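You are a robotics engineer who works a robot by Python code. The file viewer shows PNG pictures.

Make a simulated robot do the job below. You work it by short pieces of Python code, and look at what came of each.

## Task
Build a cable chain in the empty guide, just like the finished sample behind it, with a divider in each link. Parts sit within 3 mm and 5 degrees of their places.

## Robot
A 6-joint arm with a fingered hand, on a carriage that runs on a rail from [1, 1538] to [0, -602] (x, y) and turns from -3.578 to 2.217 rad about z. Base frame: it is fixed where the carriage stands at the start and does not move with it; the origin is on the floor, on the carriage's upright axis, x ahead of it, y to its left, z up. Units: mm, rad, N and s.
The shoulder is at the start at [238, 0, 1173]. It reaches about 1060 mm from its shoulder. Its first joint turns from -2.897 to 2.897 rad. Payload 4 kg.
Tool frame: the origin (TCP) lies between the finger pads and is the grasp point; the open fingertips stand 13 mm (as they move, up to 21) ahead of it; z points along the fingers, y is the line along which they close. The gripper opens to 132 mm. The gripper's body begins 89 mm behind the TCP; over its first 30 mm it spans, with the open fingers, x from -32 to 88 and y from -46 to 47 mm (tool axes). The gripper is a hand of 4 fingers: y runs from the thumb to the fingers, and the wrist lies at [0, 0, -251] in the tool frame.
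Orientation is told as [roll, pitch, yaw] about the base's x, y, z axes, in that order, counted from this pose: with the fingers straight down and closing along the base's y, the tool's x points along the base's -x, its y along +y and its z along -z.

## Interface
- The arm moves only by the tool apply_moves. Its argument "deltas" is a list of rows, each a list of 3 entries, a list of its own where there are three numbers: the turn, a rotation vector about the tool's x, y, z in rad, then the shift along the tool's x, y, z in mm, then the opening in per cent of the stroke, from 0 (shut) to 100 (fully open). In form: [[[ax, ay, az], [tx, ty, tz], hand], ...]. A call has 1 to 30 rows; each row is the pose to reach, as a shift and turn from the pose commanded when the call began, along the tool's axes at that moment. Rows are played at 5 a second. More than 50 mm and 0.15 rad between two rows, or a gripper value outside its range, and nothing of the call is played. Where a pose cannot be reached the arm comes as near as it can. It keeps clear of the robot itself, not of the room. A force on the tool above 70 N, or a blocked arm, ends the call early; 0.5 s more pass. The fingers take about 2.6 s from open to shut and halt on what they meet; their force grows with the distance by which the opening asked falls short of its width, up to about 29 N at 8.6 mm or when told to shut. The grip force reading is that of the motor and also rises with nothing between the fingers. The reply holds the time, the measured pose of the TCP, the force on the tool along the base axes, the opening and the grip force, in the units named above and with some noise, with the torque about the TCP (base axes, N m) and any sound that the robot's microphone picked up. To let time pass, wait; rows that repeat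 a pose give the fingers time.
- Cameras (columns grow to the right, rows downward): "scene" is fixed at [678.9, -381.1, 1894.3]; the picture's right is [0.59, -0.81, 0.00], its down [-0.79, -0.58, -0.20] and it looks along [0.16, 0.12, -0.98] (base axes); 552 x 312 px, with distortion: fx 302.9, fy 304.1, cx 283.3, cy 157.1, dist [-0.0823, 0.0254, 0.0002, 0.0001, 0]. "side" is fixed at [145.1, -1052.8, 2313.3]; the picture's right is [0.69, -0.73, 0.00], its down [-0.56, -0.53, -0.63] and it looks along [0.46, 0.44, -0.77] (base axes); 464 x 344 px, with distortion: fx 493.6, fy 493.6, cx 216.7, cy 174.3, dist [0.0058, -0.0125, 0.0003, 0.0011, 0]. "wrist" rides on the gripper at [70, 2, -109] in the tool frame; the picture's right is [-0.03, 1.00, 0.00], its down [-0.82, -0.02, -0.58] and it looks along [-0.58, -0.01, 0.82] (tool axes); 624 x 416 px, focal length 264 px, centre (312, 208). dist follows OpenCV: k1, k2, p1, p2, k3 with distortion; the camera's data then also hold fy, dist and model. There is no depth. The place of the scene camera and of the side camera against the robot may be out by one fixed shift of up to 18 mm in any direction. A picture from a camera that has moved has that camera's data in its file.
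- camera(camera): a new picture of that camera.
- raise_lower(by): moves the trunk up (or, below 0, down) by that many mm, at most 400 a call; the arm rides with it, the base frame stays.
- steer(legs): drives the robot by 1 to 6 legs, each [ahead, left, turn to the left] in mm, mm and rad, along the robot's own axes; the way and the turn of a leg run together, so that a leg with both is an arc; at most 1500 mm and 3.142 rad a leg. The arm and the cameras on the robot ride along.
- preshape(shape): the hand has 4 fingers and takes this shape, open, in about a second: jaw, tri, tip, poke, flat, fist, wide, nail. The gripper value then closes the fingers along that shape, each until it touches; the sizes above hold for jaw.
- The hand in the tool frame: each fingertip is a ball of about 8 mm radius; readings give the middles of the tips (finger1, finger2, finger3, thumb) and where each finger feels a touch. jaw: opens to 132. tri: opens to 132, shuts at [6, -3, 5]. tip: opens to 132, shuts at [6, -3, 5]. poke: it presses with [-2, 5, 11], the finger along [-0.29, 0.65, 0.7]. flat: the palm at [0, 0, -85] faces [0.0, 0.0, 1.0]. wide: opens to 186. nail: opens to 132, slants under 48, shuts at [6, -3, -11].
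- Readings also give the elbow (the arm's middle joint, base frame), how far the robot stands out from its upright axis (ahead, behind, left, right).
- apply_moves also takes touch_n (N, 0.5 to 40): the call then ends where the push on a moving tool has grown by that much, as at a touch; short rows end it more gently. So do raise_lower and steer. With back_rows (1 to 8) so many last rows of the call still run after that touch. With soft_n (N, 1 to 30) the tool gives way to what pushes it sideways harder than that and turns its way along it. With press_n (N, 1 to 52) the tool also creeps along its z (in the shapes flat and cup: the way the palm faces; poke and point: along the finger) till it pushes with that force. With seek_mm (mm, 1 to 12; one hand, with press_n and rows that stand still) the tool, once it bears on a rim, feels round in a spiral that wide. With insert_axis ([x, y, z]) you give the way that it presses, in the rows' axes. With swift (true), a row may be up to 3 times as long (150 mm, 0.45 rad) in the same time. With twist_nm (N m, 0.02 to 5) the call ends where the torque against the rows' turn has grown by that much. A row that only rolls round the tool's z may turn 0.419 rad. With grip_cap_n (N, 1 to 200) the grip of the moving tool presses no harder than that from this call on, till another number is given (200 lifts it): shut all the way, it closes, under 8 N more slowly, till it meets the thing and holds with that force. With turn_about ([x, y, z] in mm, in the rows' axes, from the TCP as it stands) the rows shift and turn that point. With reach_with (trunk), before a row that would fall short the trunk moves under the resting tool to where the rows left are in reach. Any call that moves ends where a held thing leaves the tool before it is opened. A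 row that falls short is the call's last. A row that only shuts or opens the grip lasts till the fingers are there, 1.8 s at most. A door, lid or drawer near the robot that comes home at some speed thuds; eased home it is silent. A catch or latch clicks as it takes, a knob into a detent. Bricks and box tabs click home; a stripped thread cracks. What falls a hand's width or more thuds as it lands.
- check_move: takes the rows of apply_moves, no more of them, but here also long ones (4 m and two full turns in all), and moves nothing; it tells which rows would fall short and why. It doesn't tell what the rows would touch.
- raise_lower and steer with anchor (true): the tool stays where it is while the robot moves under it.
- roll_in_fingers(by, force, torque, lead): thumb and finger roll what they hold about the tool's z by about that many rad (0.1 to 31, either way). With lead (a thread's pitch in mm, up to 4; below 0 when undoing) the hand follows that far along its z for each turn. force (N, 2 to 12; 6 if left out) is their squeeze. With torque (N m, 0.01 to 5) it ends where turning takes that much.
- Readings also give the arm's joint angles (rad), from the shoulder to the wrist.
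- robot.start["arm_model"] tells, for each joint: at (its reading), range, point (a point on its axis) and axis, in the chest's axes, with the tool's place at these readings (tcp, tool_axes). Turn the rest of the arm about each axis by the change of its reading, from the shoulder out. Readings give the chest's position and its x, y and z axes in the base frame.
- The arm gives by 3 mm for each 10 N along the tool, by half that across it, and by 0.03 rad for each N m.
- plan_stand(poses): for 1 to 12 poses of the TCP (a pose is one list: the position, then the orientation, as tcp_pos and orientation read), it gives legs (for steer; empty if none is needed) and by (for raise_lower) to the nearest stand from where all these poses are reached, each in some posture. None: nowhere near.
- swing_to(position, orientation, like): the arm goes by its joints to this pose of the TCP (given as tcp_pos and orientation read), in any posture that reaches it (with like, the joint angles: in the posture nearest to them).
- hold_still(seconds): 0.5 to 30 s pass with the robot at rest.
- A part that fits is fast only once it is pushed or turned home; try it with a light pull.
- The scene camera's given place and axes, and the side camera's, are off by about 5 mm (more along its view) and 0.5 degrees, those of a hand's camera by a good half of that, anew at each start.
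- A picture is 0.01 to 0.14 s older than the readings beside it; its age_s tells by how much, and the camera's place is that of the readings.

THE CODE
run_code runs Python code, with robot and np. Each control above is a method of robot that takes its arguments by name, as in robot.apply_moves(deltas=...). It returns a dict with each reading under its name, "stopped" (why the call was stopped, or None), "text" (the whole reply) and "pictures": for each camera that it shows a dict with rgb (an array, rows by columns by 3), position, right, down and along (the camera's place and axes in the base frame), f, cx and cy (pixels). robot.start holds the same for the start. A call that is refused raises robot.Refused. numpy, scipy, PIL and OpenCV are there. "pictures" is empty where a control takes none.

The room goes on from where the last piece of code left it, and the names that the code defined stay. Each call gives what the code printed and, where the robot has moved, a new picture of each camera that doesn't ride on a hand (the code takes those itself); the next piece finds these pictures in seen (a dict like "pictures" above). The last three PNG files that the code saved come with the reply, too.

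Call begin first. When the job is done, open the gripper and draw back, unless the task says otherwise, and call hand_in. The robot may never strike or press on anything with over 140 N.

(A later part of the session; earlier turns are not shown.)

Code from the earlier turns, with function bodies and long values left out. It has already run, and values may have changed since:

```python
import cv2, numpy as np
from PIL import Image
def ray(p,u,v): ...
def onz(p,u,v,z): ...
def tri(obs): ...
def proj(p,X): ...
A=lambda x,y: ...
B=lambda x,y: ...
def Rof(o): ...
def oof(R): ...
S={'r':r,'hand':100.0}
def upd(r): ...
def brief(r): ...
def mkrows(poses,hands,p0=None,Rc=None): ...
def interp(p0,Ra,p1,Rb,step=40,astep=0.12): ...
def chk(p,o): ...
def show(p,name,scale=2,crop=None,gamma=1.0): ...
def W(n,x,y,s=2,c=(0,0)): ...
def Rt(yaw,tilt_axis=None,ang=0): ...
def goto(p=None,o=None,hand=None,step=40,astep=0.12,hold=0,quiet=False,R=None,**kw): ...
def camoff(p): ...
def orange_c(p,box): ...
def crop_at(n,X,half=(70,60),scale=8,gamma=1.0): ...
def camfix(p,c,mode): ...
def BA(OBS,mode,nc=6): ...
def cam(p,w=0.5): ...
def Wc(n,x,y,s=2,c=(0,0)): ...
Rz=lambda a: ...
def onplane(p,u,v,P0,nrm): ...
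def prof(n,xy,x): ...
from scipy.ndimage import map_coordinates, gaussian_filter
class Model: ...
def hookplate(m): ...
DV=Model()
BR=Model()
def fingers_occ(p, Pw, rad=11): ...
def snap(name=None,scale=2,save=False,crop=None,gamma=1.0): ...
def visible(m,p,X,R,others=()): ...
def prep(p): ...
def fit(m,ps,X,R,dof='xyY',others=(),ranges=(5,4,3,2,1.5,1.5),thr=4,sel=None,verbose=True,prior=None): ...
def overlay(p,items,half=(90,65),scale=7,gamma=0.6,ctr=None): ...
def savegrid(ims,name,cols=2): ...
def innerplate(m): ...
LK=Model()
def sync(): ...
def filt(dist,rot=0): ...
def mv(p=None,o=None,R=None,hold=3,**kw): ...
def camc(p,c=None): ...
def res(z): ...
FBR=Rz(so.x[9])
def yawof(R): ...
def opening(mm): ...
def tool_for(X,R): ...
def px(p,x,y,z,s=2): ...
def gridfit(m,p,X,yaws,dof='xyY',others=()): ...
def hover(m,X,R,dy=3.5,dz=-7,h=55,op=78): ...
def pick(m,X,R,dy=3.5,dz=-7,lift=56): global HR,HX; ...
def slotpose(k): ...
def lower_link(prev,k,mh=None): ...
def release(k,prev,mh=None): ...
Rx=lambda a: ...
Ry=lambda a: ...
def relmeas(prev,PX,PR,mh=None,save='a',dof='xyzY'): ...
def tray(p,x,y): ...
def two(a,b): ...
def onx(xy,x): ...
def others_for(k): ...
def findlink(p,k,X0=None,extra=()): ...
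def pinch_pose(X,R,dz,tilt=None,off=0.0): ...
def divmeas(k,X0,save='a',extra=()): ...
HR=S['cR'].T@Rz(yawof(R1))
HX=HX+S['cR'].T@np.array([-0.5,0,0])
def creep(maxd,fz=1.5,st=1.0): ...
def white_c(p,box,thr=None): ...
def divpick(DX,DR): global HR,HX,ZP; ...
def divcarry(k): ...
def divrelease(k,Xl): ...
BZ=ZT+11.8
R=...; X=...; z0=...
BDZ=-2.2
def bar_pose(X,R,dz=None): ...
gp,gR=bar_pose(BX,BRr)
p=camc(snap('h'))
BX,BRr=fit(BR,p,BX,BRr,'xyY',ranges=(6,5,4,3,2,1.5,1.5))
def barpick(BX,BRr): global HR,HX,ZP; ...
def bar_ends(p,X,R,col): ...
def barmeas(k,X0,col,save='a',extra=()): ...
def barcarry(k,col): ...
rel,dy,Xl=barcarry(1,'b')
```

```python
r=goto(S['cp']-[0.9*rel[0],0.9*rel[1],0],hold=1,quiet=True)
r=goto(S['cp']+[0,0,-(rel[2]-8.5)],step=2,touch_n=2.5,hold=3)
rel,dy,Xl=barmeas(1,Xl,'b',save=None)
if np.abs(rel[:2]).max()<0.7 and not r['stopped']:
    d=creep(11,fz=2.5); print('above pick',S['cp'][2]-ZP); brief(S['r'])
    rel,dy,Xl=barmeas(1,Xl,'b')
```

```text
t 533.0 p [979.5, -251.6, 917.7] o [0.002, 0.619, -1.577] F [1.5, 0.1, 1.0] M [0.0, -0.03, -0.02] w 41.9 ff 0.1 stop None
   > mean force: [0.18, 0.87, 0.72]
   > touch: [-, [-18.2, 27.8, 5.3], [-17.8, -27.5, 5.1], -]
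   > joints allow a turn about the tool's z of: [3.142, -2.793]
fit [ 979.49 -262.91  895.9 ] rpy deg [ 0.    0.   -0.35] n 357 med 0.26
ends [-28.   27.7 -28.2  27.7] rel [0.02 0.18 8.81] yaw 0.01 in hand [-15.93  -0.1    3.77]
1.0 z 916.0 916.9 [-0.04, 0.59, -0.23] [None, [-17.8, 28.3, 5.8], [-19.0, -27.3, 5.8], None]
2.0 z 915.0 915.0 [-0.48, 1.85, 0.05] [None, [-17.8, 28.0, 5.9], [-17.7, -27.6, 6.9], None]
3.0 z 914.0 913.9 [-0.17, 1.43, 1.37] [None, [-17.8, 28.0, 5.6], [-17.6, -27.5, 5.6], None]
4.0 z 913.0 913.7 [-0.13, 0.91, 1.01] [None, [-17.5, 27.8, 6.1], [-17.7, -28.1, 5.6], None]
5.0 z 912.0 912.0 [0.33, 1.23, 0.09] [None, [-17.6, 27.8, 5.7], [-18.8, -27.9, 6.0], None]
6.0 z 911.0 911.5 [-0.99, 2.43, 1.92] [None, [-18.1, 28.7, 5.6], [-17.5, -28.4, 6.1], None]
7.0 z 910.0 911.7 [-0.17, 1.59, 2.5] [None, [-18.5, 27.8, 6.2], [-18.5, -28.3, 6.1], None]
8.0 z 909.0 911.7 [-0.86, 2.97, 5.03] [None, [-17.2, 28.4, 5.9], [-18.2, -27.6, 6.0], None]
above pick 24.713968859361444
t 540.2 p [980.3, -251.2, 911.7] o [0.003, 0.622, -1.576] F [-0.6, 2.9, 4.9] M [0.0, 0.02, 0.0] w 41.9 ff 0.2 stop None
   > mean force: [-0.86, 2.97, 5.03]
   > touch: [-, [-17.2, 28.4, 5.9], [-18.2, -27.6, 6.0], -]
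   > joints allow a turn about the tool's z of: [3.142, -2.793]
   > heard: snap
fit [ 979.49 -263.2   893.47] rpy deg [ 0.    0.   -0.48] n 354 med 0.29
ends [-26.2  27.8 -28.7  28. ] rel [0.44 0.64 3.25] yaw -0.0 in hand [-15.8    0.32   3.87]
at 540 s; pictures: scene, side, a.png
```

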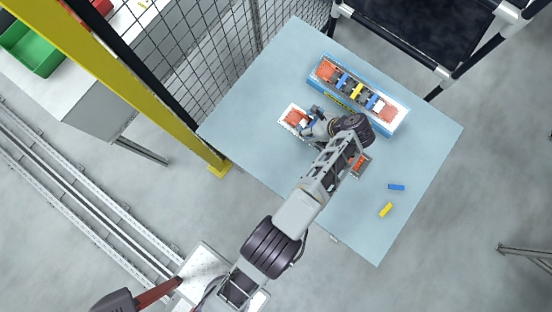

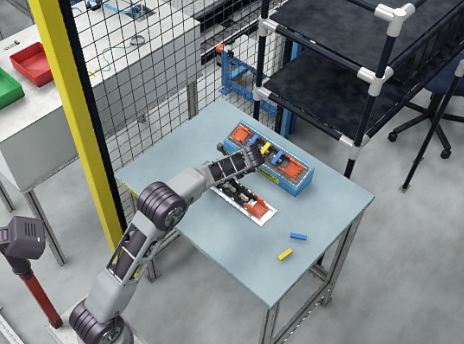

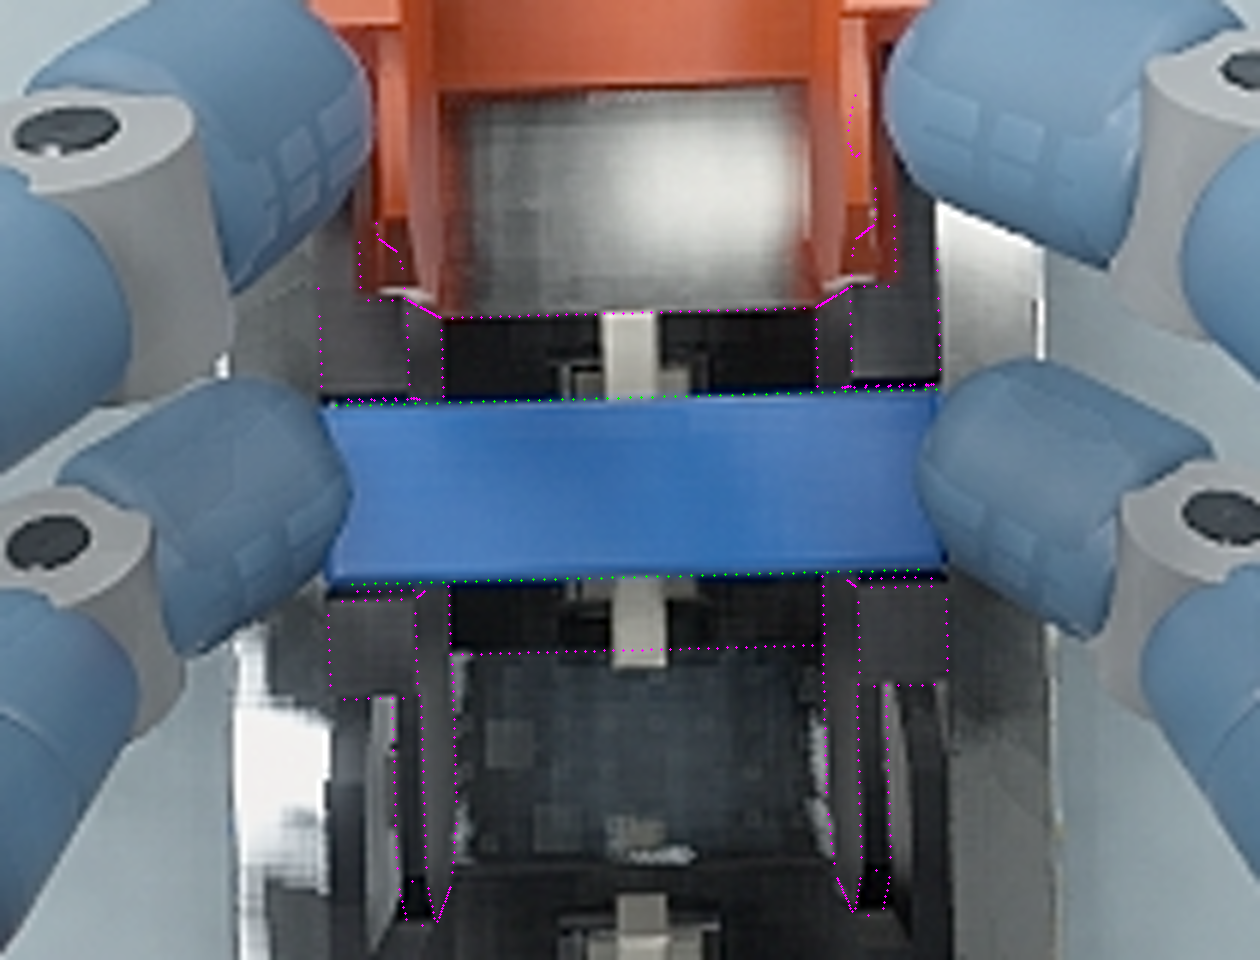

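```python
HEARD=[]
def upd(r):
    S['r']=r; S['p']=np.array(r['tcp_pos'],float); S['R']=Rof(r['orientation'])
    for l in r['text'].split('\n'):
        if l.startswith('heard'): HEARD.append((r['clock'],l)); print('   !!',r['clock'],l)
    return r
goto(S['cp']+[0,0,2],hold=1,quiet=True)
for op in [48,55,62,68]:
    r=goto(hand=opening(op),hold=2,quiet=True); print(op,r['grip_width'],r['mean force'],r.get('touch'))
goto(S['cp']+[0,0,14],step=3,quiet=True); mv(S['cp']+[0,0,30],step=8)
mv([915,-265,945],[0,0,0],hand=100); p=camc(snap('e2'))
def checkbar(p,k,save='a'):
    ex=[(BR,slotpose(k),FBR),(DV,slotpose(k)-[0,0,8.4],FBR)]
    Xl,Rl=findlink(p,k,extra=ex)
    Xb,Rb=fit(BR,p,Xl,Rl,'yzY',others=[(LK,Xl,Rl)],ranges=(4,3,2,1.5),verbose=False)
    Xd,Rd=fit(DV,p,Xl+Rl@[0,0,-8.4],Rl,'yz',others=[(BR,Xb,Rb),(LK,Xl,Rl)],ranges=(3,2,1.5),sel=lambda P:P[:,2]>-14.5,verbose=False)
    print(k,'bar',Rl.T@(Xb-Xl),round(np.degrees(yawof(Rl.T@Rb)),1),'div',Rl.T@(Xd-Xl))
    im=overlay(p,[(LK,Xl,Rl),(BR,Xb,Rb),(DV,Xd,Rd)],(70,55),9,0.7,ctr=Xl-[0,0,10])
    if save: Image.fromarray(im).save(save+'.png')
    return im
checkbar(p,1)
```

```text
48 47.8 [-0.18, 1.88, 1.33] [None, [-18.4, 28.5, 6.4], [-18.2, -28.4, 6.4], None]
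55 53.3 [-0.38, 2.23, 0.28] [None, [-18.4, 27.4, 5.5], [-18.1, -28.5, 4.2], None]
62 58.9 [0.17, 4.19, -0.01] [None, [-17.5, 27.4, 3.7], [-18.6, -28.1, 5.1], None]
68 67.3 [0.02, 1.33, 0.34] None
fit [ 978.73 -262.59  897.43] rpy deg [ 0.    0.   -0.57] n 537 med 0.33
1 bar [-0.   -0.49 -0.26] 0.3 div [ 0.   -0.81 -8.35]
at 552 s; pictures: scene, side, a.png
```

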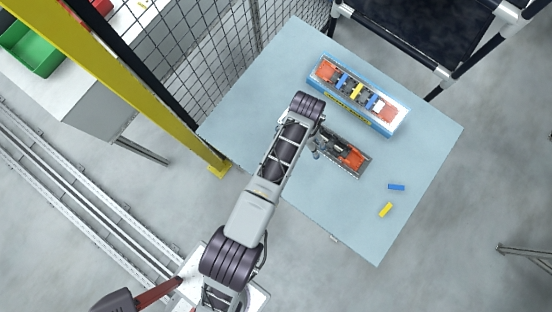

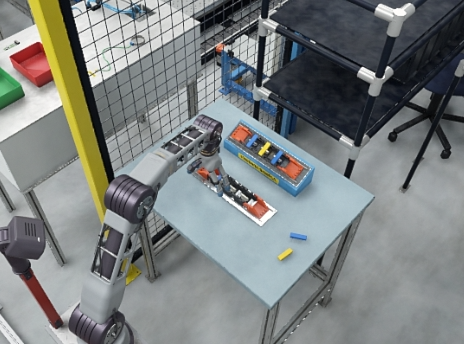

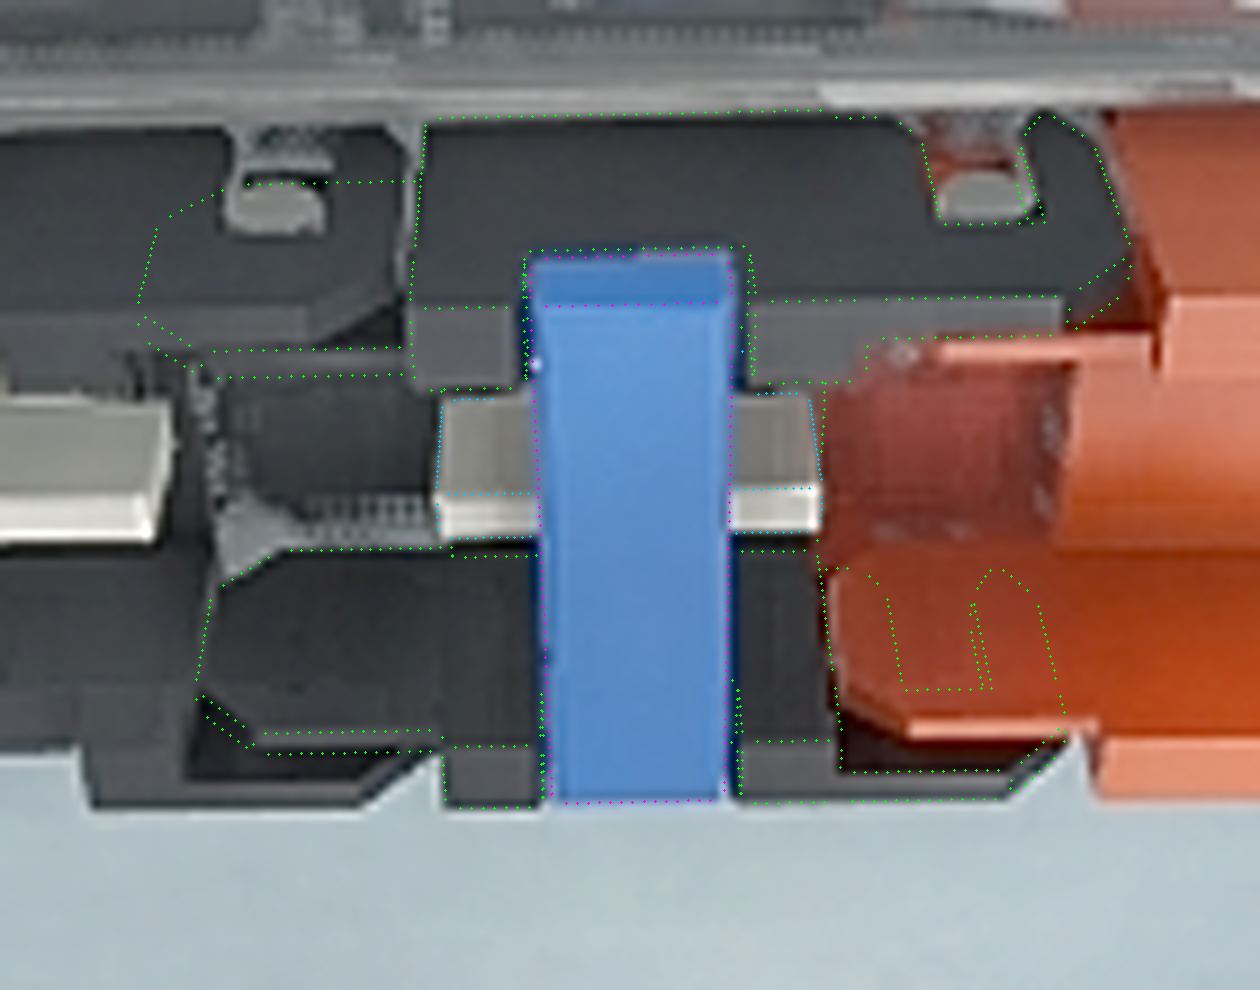

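```python
def over_link(k,op=17):
    gp,gR=pinch_pose(slotpose(k),FBR,0.0)
    mv(gp+[0,0,50],R=gR,astep=0.08,step=25,hand=opening(40)); mv(gp+[0,0,22],R=gR,step=8,hold=4); p=camc(snap('h'))
    Xl,Rl=findlink(p,k,extra=[(DV,slotpose(k)-[0,0,8.4],FBR)]+([(BR,slotpose(k),FBR)] if k in BARS else []))
    goto(hand=opening(op),hold=3,quiet=True); return Xl,Rl
def press_div(k,fmax=12):
    Xl,Rl=over_link(k); Xl[2]=895.9; gp,gR=pinch_pose(Xl,FBR,0.0)
    r=goto(gp+[0,0,6],R=gR,step=3,touch_n=2.5,hold=1,quiet=True)
    creep(14,fz=fmax); goto(S['cp']+[0,0,8],step=2,quiet=True); mv(S['cp']+[0,0,22],step=6,hand=opening(40))
    p=camc(snap('h')); Xl,Rl=findlink(p,k,Xl,extra=[(DV,Xl-[0,0,8.4],FBR)]+([(BR,Xl,FBR)] if k in BARS else []))
    Xd,Rd=fit(DV,p,Xl+Rl@[0,0,-8.4],Rl,'xyY',ranges=(3,2,1.5),others=[(BR,Xl,Rl)] if k in BARS else []); print('div',Rl.T@(Xd-Xl))
    Image.fromarray(overlay(p,[(DV,Xd,Rd),(LK,Xl,Rl)],(90,70),7,0.75)).save('b%d.png'%k)
BARS={1}
mv([900,-320,970],[0,0,-1.6]); mv(None,[0,0,-3.1])
press_div(2)
```

```text
fit [ 979.55 -322.94  896.55] rpy deg [ 0.    0.   -0.03] n 447 med 0.26
1.0 z 915.4 915.3 [-0.19, 0.42, -0.1] None
2.0 z 914.4 914.8 [0.26, 0.2, 0.21] None
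3.0 z 913.4 913.7 [-0.23, -0.24, 0.12] None
4.0 z 912.4 912.8 [0.12, -0.17, 0.22] None
5.0 z 911.4 912.5 [0.36, -0.22, 1.7] [None, [-22.8, 15.6, 12.6], [-23.6, -15.7, 12.3], None]
6.0 z 910.4 912.4 [1.01, -0.31, 2.66] [None, [-22.3, 16.1, 11.4], [-23.4, -15.9, 12.1], None]
7.0 z 909.4 912.2 [1.61, 0.06, 4.0] [None, [-23.6, 15.8, 11.7], [-22.8, -16.2, 10.8], None]
8.0 z 908.4 912.5 [2.51, 0.53, 7.03] [None, [-23.5, 15.9, 12.1], [-23.4, -16.6, 11.9], None]
9.0 z 907.4 912.1 [2.79, -0.75, 8.09] [None, [-23.1, 16.6, 12.0], [-23.2, -15.9, 11.1], None]
10.0 z 906.4 912.1 [3.01, -0.12, 10.21] [None, [-23.3, 16.4, 12.1], [-23.6, -15.5, 11.2], None]
11.0 z 905.4 912.2 [1.12, -0.75, 12.47] [None, [-22.5, 16.1, 12.3], [-23.4, -16.3, 10.9], None]
fit [ 979.5  -322.03  897.  ] rpy deg [ 0.    0.   -0.42] n 478 med 0.25
fit [ 979.11 -321.95  888.6 ] rpy deg [ 0.    0.   -0.22] n 227 med 0.22
div [-0.39  0.08 -8.4 ]
at 580 s; pictures: scene, side, b2.png
```

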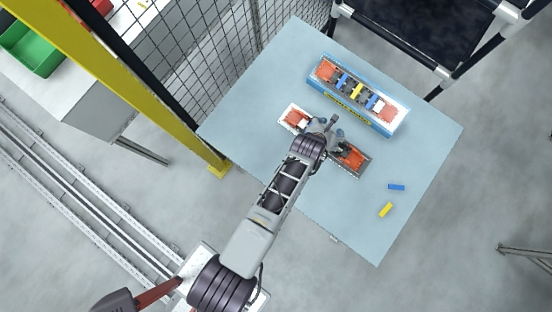

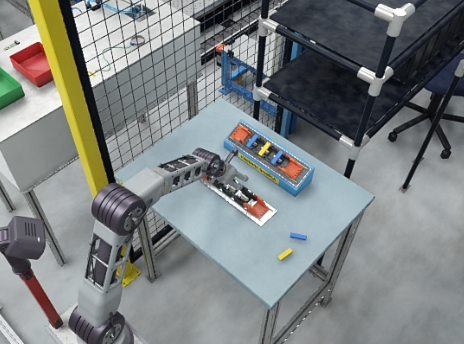

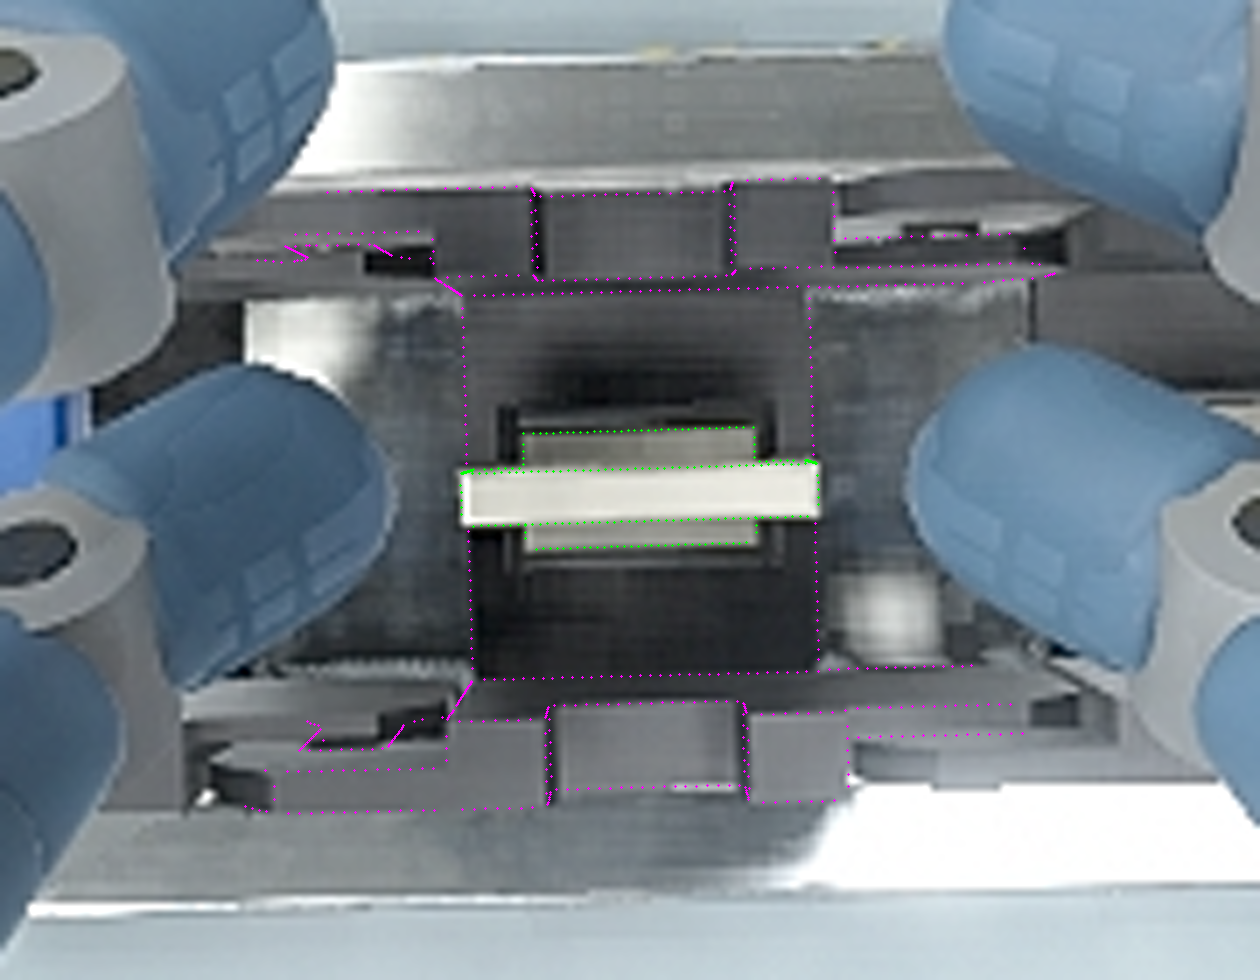

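```python
mv(S['cp']+[0,0,25],hand=opening(68))
BX=np.array([903,-632,BZ]); BRr=Rz(-0.14)
gp,gR=bar_pose(BX,BRr); chk(gp+[0,0,70],oof(gR))
mv(gp+[0,0,80],R=gR,astep=0.07,step=25); print(S['r']['joint angles']); p=camc(snap('h',save=True))
def col_c(p,box,col):
    im=p['rgb'].astype(int); m=((im[...,0]-im[...,2]>90)&(im[...,1]>120)) if col=='y' else ((im[...,2]-im[...,0]>95)&(im[...,2]-im[...,1]>50))
    mm=np.zeros_like(m); mm[box[1]:box[3],box[0]:box[2]]=True; v,u=np.nonzero(m&mm); return u.mean(),v.mean(),len(u)
c=col_c(p,(240,160,390,270),'y'); a=onz(p,c[0],c[1],BZ); print(c,a)
BX,BRr=gridfit(BR,p,a,np.arange(-0.5,0.3,0.04))
Image.fromarray(overlay(p,[(BR,BX,BRr)],(120,90),5,1)).save('a.png')
```

```text
every row is in reach
fingertips at the last pose, as now bent (base frame): [[948.0, -609.0, 961.0], [944.0, -638.0, 940.0], [863.0, -626.0, 940.0], [866.0, -596.0, 962.0]]
[0.6, 0.703, 0.0, 1.028, 0.552, 1.689, -0.468]
(np.float64(316.6122950819672), np.float64(213.55819672131148), 1220) [ 903.58 -632.02  872.  ]
fit [ 903.47 -631.92  872.  ] rpy deg [ 0.    0.   -8.41] n 193 med 0.18
at 586 s; pictures: scene, side, h.png, a.png
```

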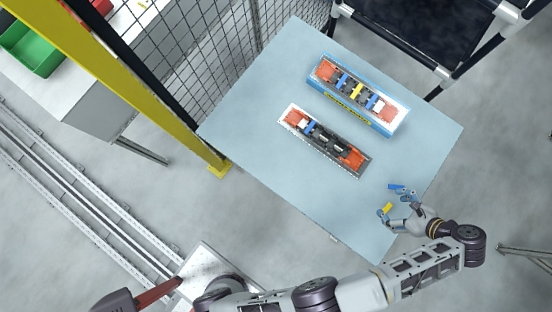

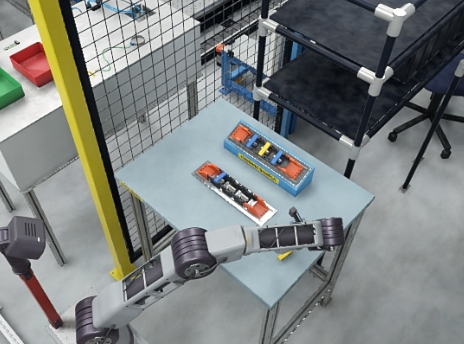

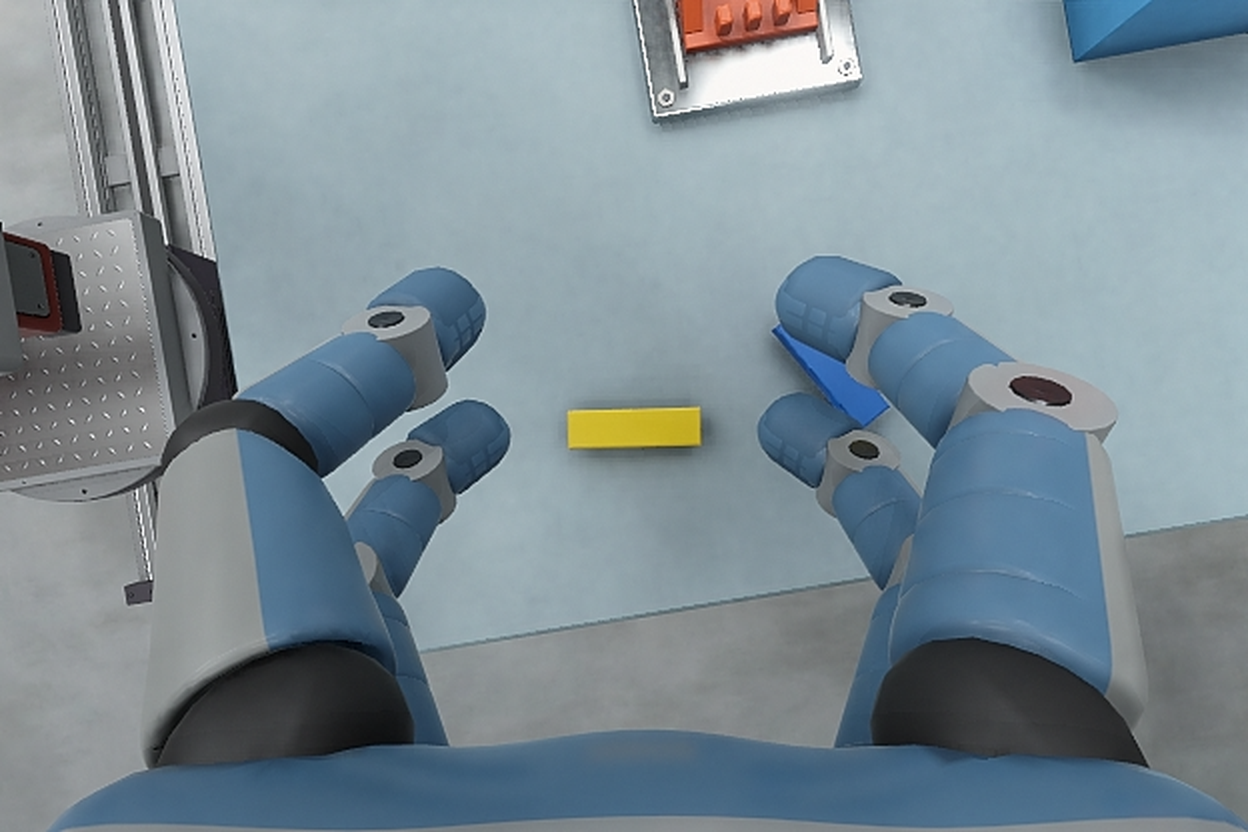

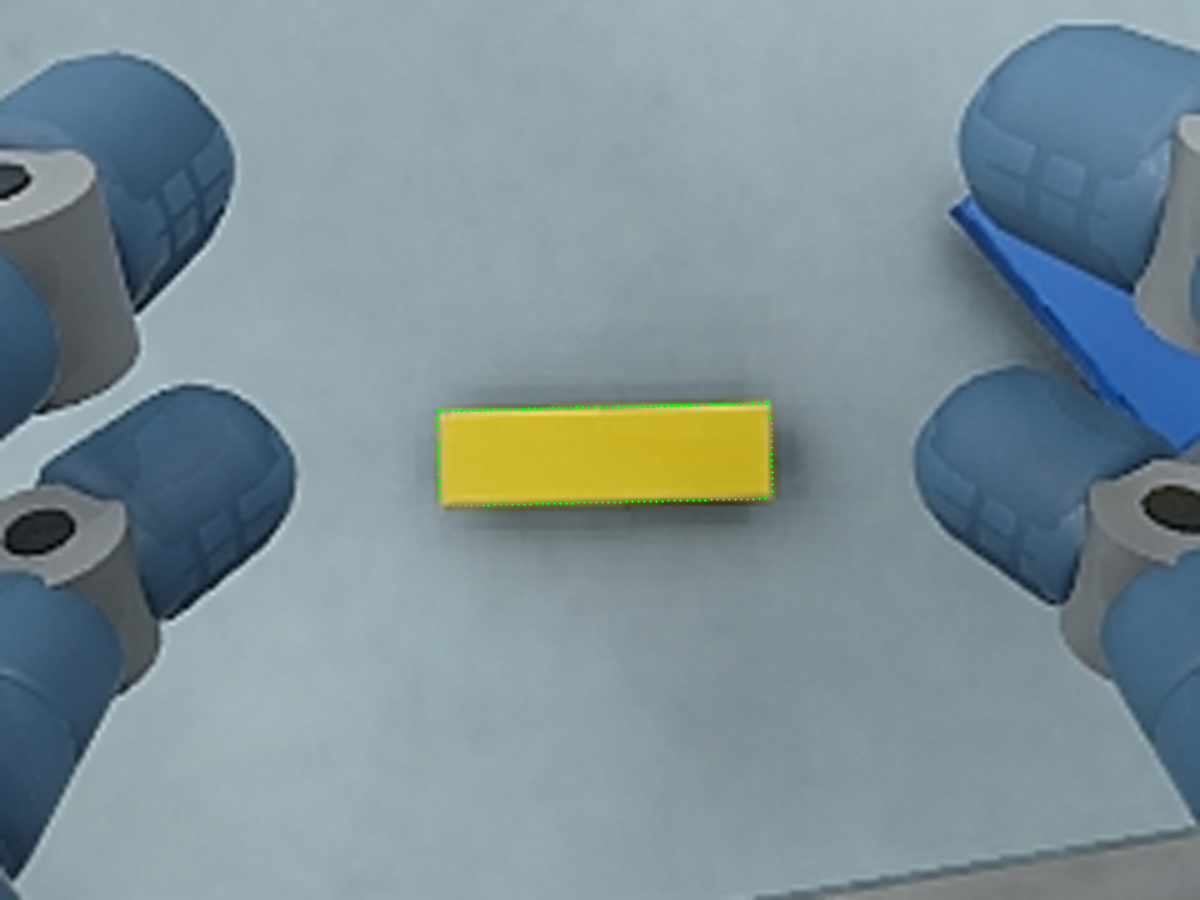

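```python
def barapproach(BX,BRr):
    gp,gR=bar_pose(BX,BRr); mv(gp+[0,0,50],R=gR,astep=0.07,step=15); mv(gp+[0,0,25],R=gR,step=8); p=camc(snap('h'))
    X,R=fit(BR,p,BX,BRr,'xyY',ranges=(6,5,4,3,2,1.5,1.5))
    if np.linalg.norm(X-BX)>3: raise RuntimeError('moved')
    return X,R
BX,BRr=barapproach(BX,BRr); barpick(BX,BRr); HX[1]=0.0
rel,dy,Xl=barcarry(2,'y')
```

```text
fit [ 903.88 -631.35  872.  ] rpy deg [ 0.    0.   -8.32] n 139 med 0.21
1 [0.24, -0.18, 0.68] [None, [-21.9, 41.9, 13.4], None, None]
fit [ 904.32 -631.08  872.  ] rpy deg [ 0.    0.   -8.25] n 149 med 0.21
[0.44 0.27 0.  ]
t 596.2 p [906.3, -621.4, 886.2] o [0.0, 0.62, -1.716] F [-1.4, -0.7, 2.0] M [-0.07, 0.0, -0.08] w 42.1 ff 0.0 stop None
   > mean force: [-0.13, -0.28, 2.26]
   > touch: [-, [-19.1, 28.9, 8.5], [-18.3, -27.6, 7.2], -]
   > joints allow a turn about the tool's z of: [3.491, -2.443]
[[18.3, 28.7, 4.7], [-18.4, 33.1, 5.9], [-19.1, -33.3, 6.3], [19.2, -27.8, 4.9]]
fit [ 904.7  -630.34  872.  ] rpy deg [ 0.    0.   -8.27] n 114 med 0.19
t 599.1 p [905.4, -619.7, 927.7] o [-0.001, 0.621, -1.715] F [0.2, 0.0, 0.0] M [0.0, -0.01, 0.0] w 41.8 ff 0.0 stop None
   > mean force: [0.0, -0.04, 0.1]
   > touch: [-, [-17.8, 27.6, 5.9], [-18.6, -27.7, 5.7], -]
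   > joints allow a turn about the tool's z of: [3.491, -2.443]
fit [ 912.48 -631.9   914.  ] rpy deg [ 0.   0.  -8.3] n 94 med 0.22
in hand [-16.74   8.59   4.43]
t 606.4 p [980.0, -310.3, 926.3] o [-0.001, 0.616, -1.579] F [0.0, 0.3, 0.0] M [0.02, -0.02, 0.02] w 41.8 ff 0.0 stop None
   > mean force: [0.32, -0.23, 0.27]
   > touch: [-, [-18.1, 28.0, 6.1], [-18.3, -28.6, 6.3], -]
   > joints allow a turn about the tool's z of: [3.142, -2.618]
fit [ 979.04 -320.94  895.84] rpy deg [ 0.   0.  -0.2] n 384 med 0.26
ends [-28.7  28.2 -28.   27.7] rel [ 0.32 -0.79 17.05] yaw -0.32 in hand [-16.71  -0.2    4.45]
at 606 s; pictures: scene, side, b.png, a.png
```

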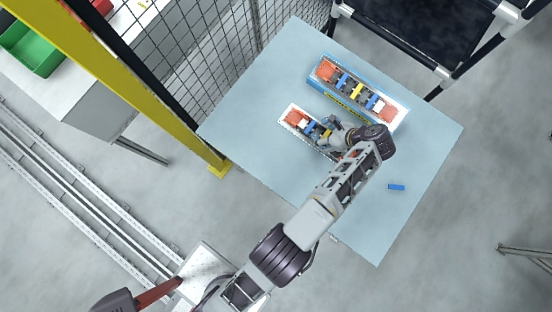

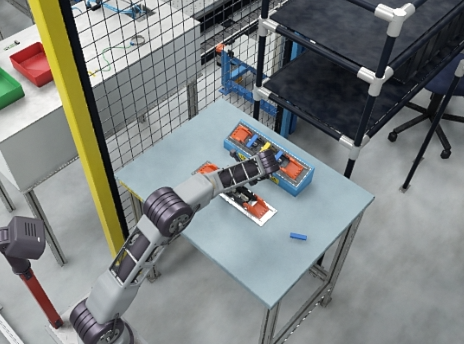

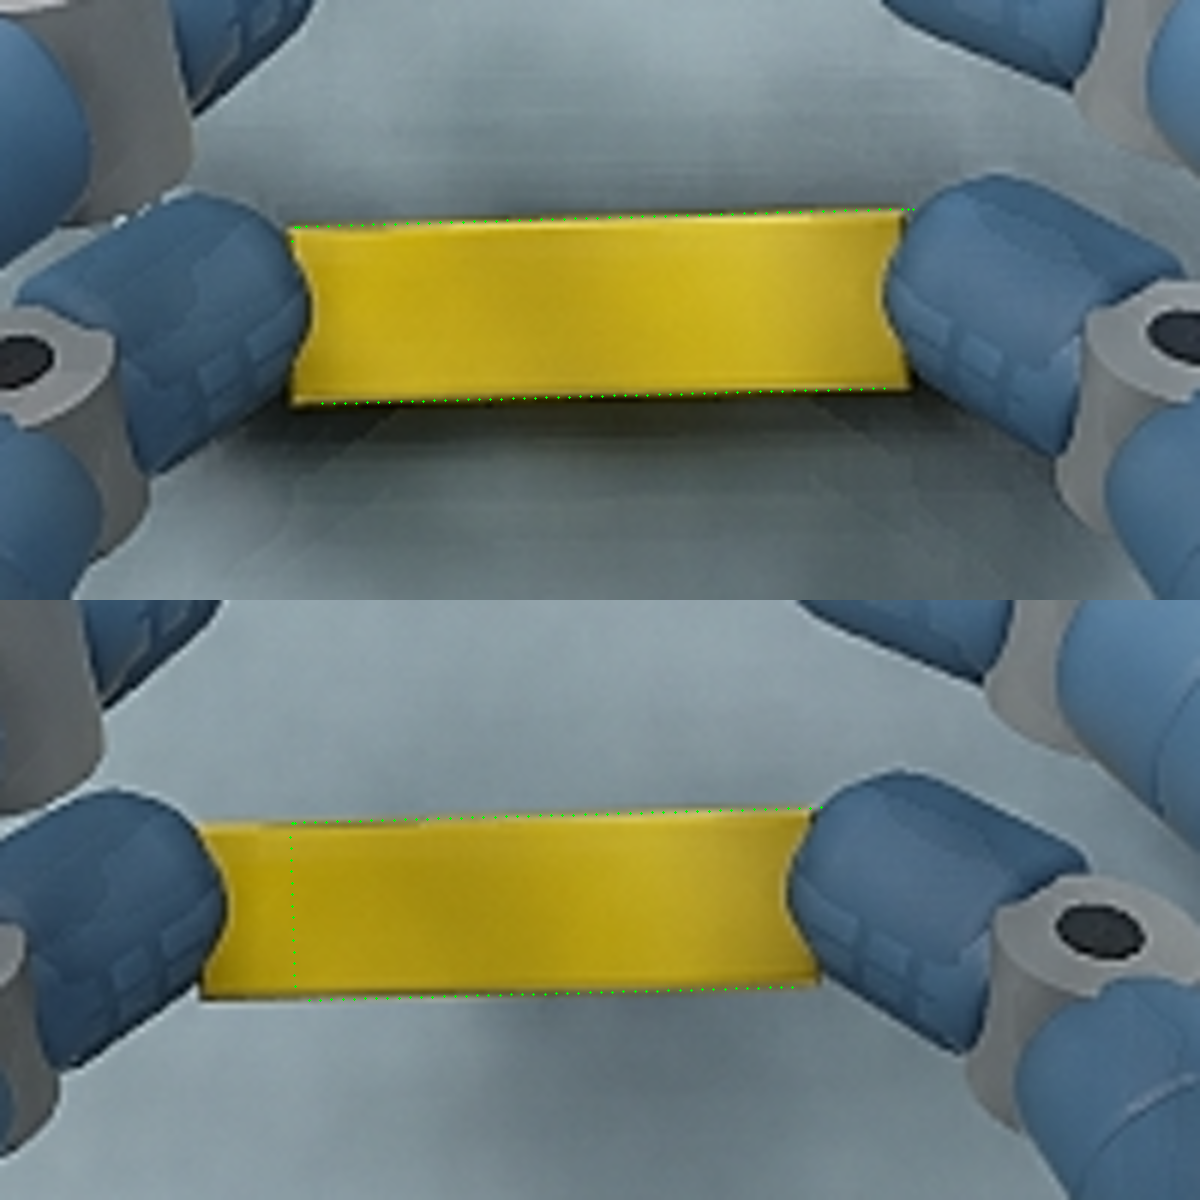

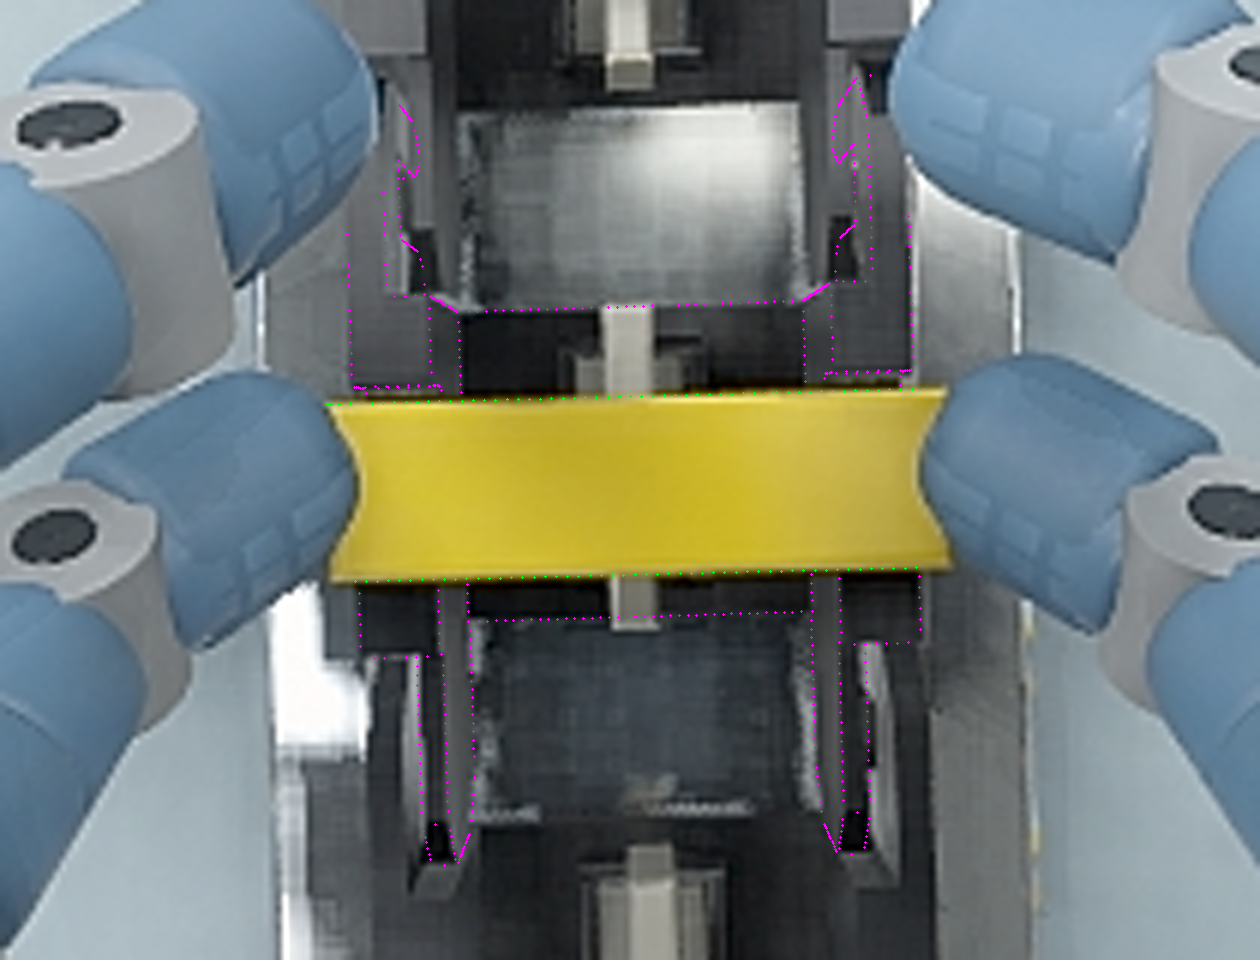

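```python
def barseat(k,col,rel,Xl):
    r=goto(S['cp']-[0.9*rel[0],0.9*rel[1],0],hold=1,quiet=True)
    r=goto(S['cp']+[0,0,-(rel[2]-10)],step=2,touch_n=2.5,hold=3)
    rel,dy,Xl=barmeas(k,Xl,col,save=None)
    if np.abs(rel[:2]).max()>0.8 or r['stopped']: return False,Xl
    z0=S['cp'].copy(); n0=len(HEARD)
    for d in range(1,15):
        r=goto(z0-[0,0,d],hold=3,quiet=True); print(d,'z',round(S['cp'][2],1),r['tcp_pos'][2],r['mean force'])
        if len(HEARD)>n0 or r['mean force'][2]>7: break
    rel,dy,Xl=barmeas(k,Xl,col); return len(HEARD)>n0,Xl
def barrelease():
    goto(S['cp']+[0,0.7,2],hold=1,quiet=True)
    for op in [55,68]:
        r=goto(hand=opening(op),hold=3,quiet=True); print(op,r['grip_width'],r['mean force'],r.get('touch'))
    goto(S['cp']+[0,0,14],step=3,quiet=True); mv(S['cp']+[0,0,35],step=8)
ok,Xl=barseat(2,'y',rel,Xl); print(ok)
if ok: barrelease(); BARS.add(2)
```

```text
t 608.5 p [979.3, -311.5, 918.6] o [-0.001, 0.616, -1.579] F [0.4, 0.6, 0.1] M [0.0, -0.02, 0.0] w 41.8 ff 0.2 stop None
   > mean force: [0.38, -0.08, -0.29]
   > touch: [-, [-18.5, 28.0, 5.4], [-18.6, -27.9, 5.9], -]
   > joints allow a turn about the tool's z of: [3.142, -2.618]
fit [ 978.82 -320.39  897.35] rpy deg [ 0.    0.   -0.53] n 385 med 0.24
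ends [-28.6  28.1 -28.   27.8] rel [ 0.27 -0.62  8.49] yaw 0.01 in hand [-16.7   -0.18   4.46]
1 z 918.1 918.6 [-0.09, -0.2, -0.23]
2 z 917.1 917.7 [0.41, 0.28, 0.19]
3 z 916.1 916.0 [-0.28, 0.38, 0.41]
4 z 915.1 914.7 [0.09, -0.01, 0.1]
5 z 914.1 913.4 [0.07, 0.12, -0.23]
6 z 913.1 912.4 [0.22, -0.25, -0.29]
7 z 912.1 911.8 [0.1, 0.17, -0.32]
8 z 911.1 911.4 [-0.2, 0.02, 1.46]
9 z 910.1 911.3 [0.47, 0.33, 2.47]
   !! 617.5 heard: snap
10 z 909.1 910.8 [-1.66, 1.63, 5.12]
fit [ 978.99 -320.89  894.51] rpy deg [ 0.    0.   -0.33] n 367 med 0.27
ends [-28.6  28.1 -28.6  27.9] rel [-0.03  0.09  1.33] yaw -0.13 in hand [-16.52  -0.3    4.58]
True
55 53.8 [-0.06, 1.6, 1.89] [None, [-18.0, 27.9, 5.2], [-18.1, -27.0, 4.8], None]
68 67.0 [-0.2, 1.09, 0.35] None
at 626 s; pictures: scene, side, a.png
```

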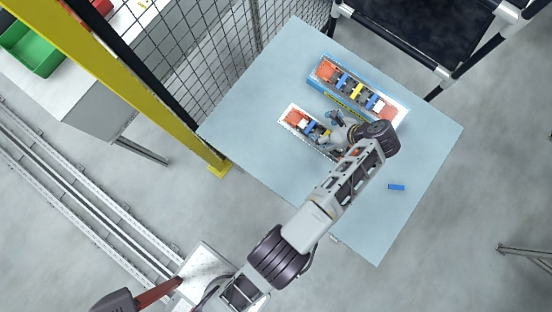

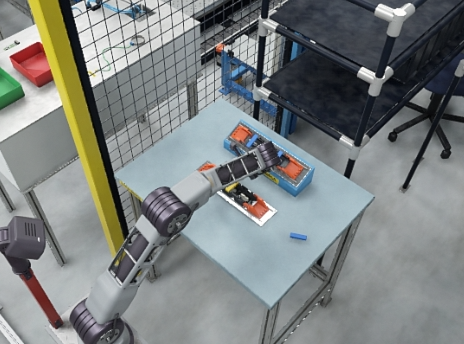

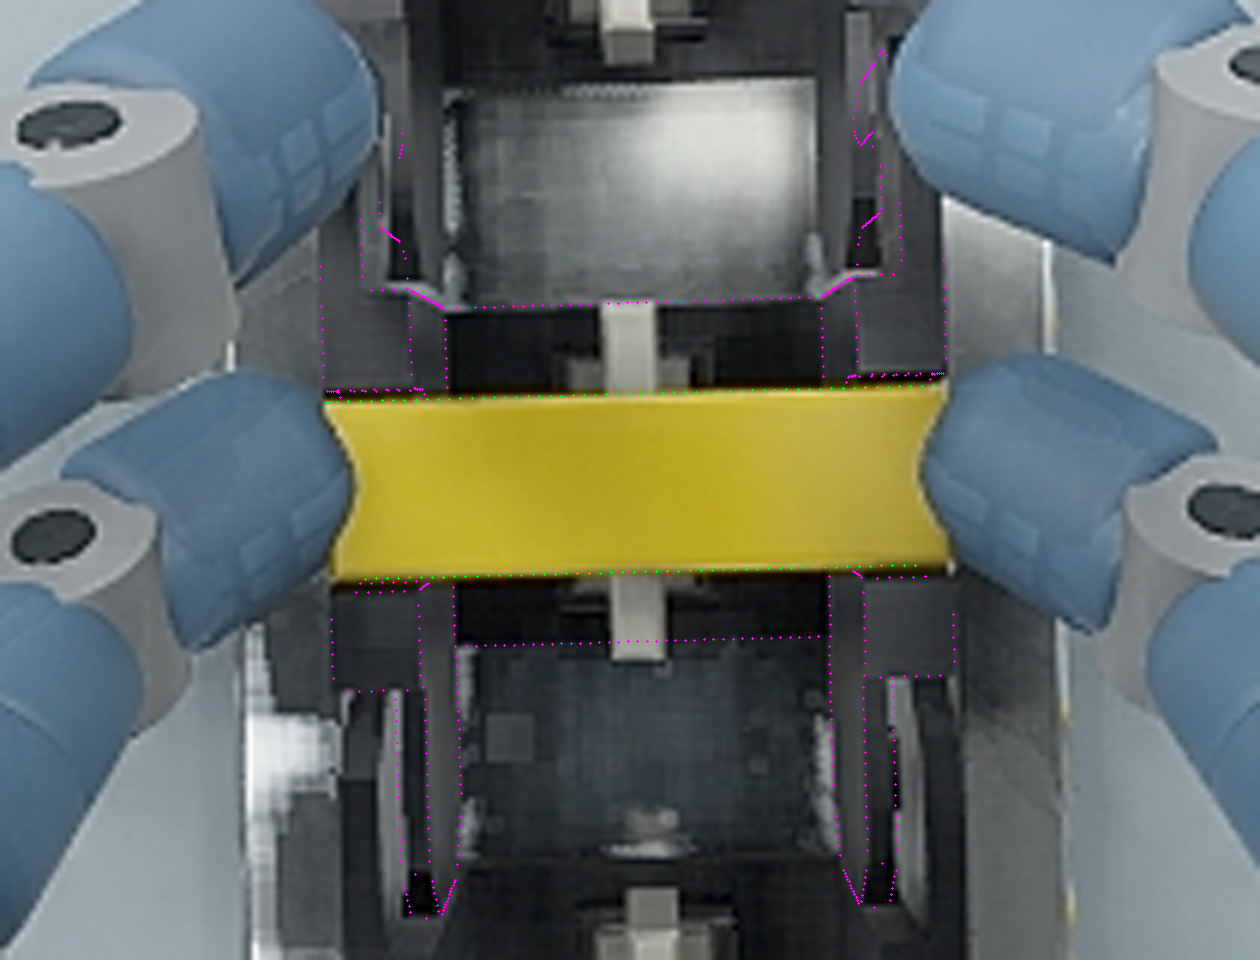

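```python
mv(S['cp']+[0,0,15])
BX=np.array([988,-620,BZ]); BRr=Rz(-1.0)
gp,gR=bar_pose(BX,BRr); chk(gp+[0,0,70],oof(gR))
mv(gp+[0,0,85],R=gR,astep=0.07,step=25); print(S['r']['joint angles']); p=camc(snap('h',save=True))
c=col_c(p,(258,170,375,260),'b'); a=onz(p,c[0],c[1],BZ); print(c,a)
BX,BRr=gridfit(BR,p,a,np.arange(-1.4,-0.6,0.04))
Image.fromarray(overlay(p,[(BR,BX,BRr)],(120,90),5,1)).save('a.png')
```

```text
every row is in reach
fingertips at the last pose, as now bent (base frame): [[1036.0, -640.0, 959.0], [1010.0, -655.0, 938.0], [966.0, -585.0, 938.0], [991.0, -569.0, 960.0]]
[0.515, 0.578, 0.0, 1.244, 0.621, 1.093, 0.255]
(np.float64(318.41255605381167), np.float64(212.59013452914797), 1115) [ 990.43 -621.37  872.  ]
fit [ 990.37 -621.37  872.  ] rpy deg [  0.     0.   -60.13] n 139 med 0.15
at 630 s; pictures: scene, side, h.png, a.png
```

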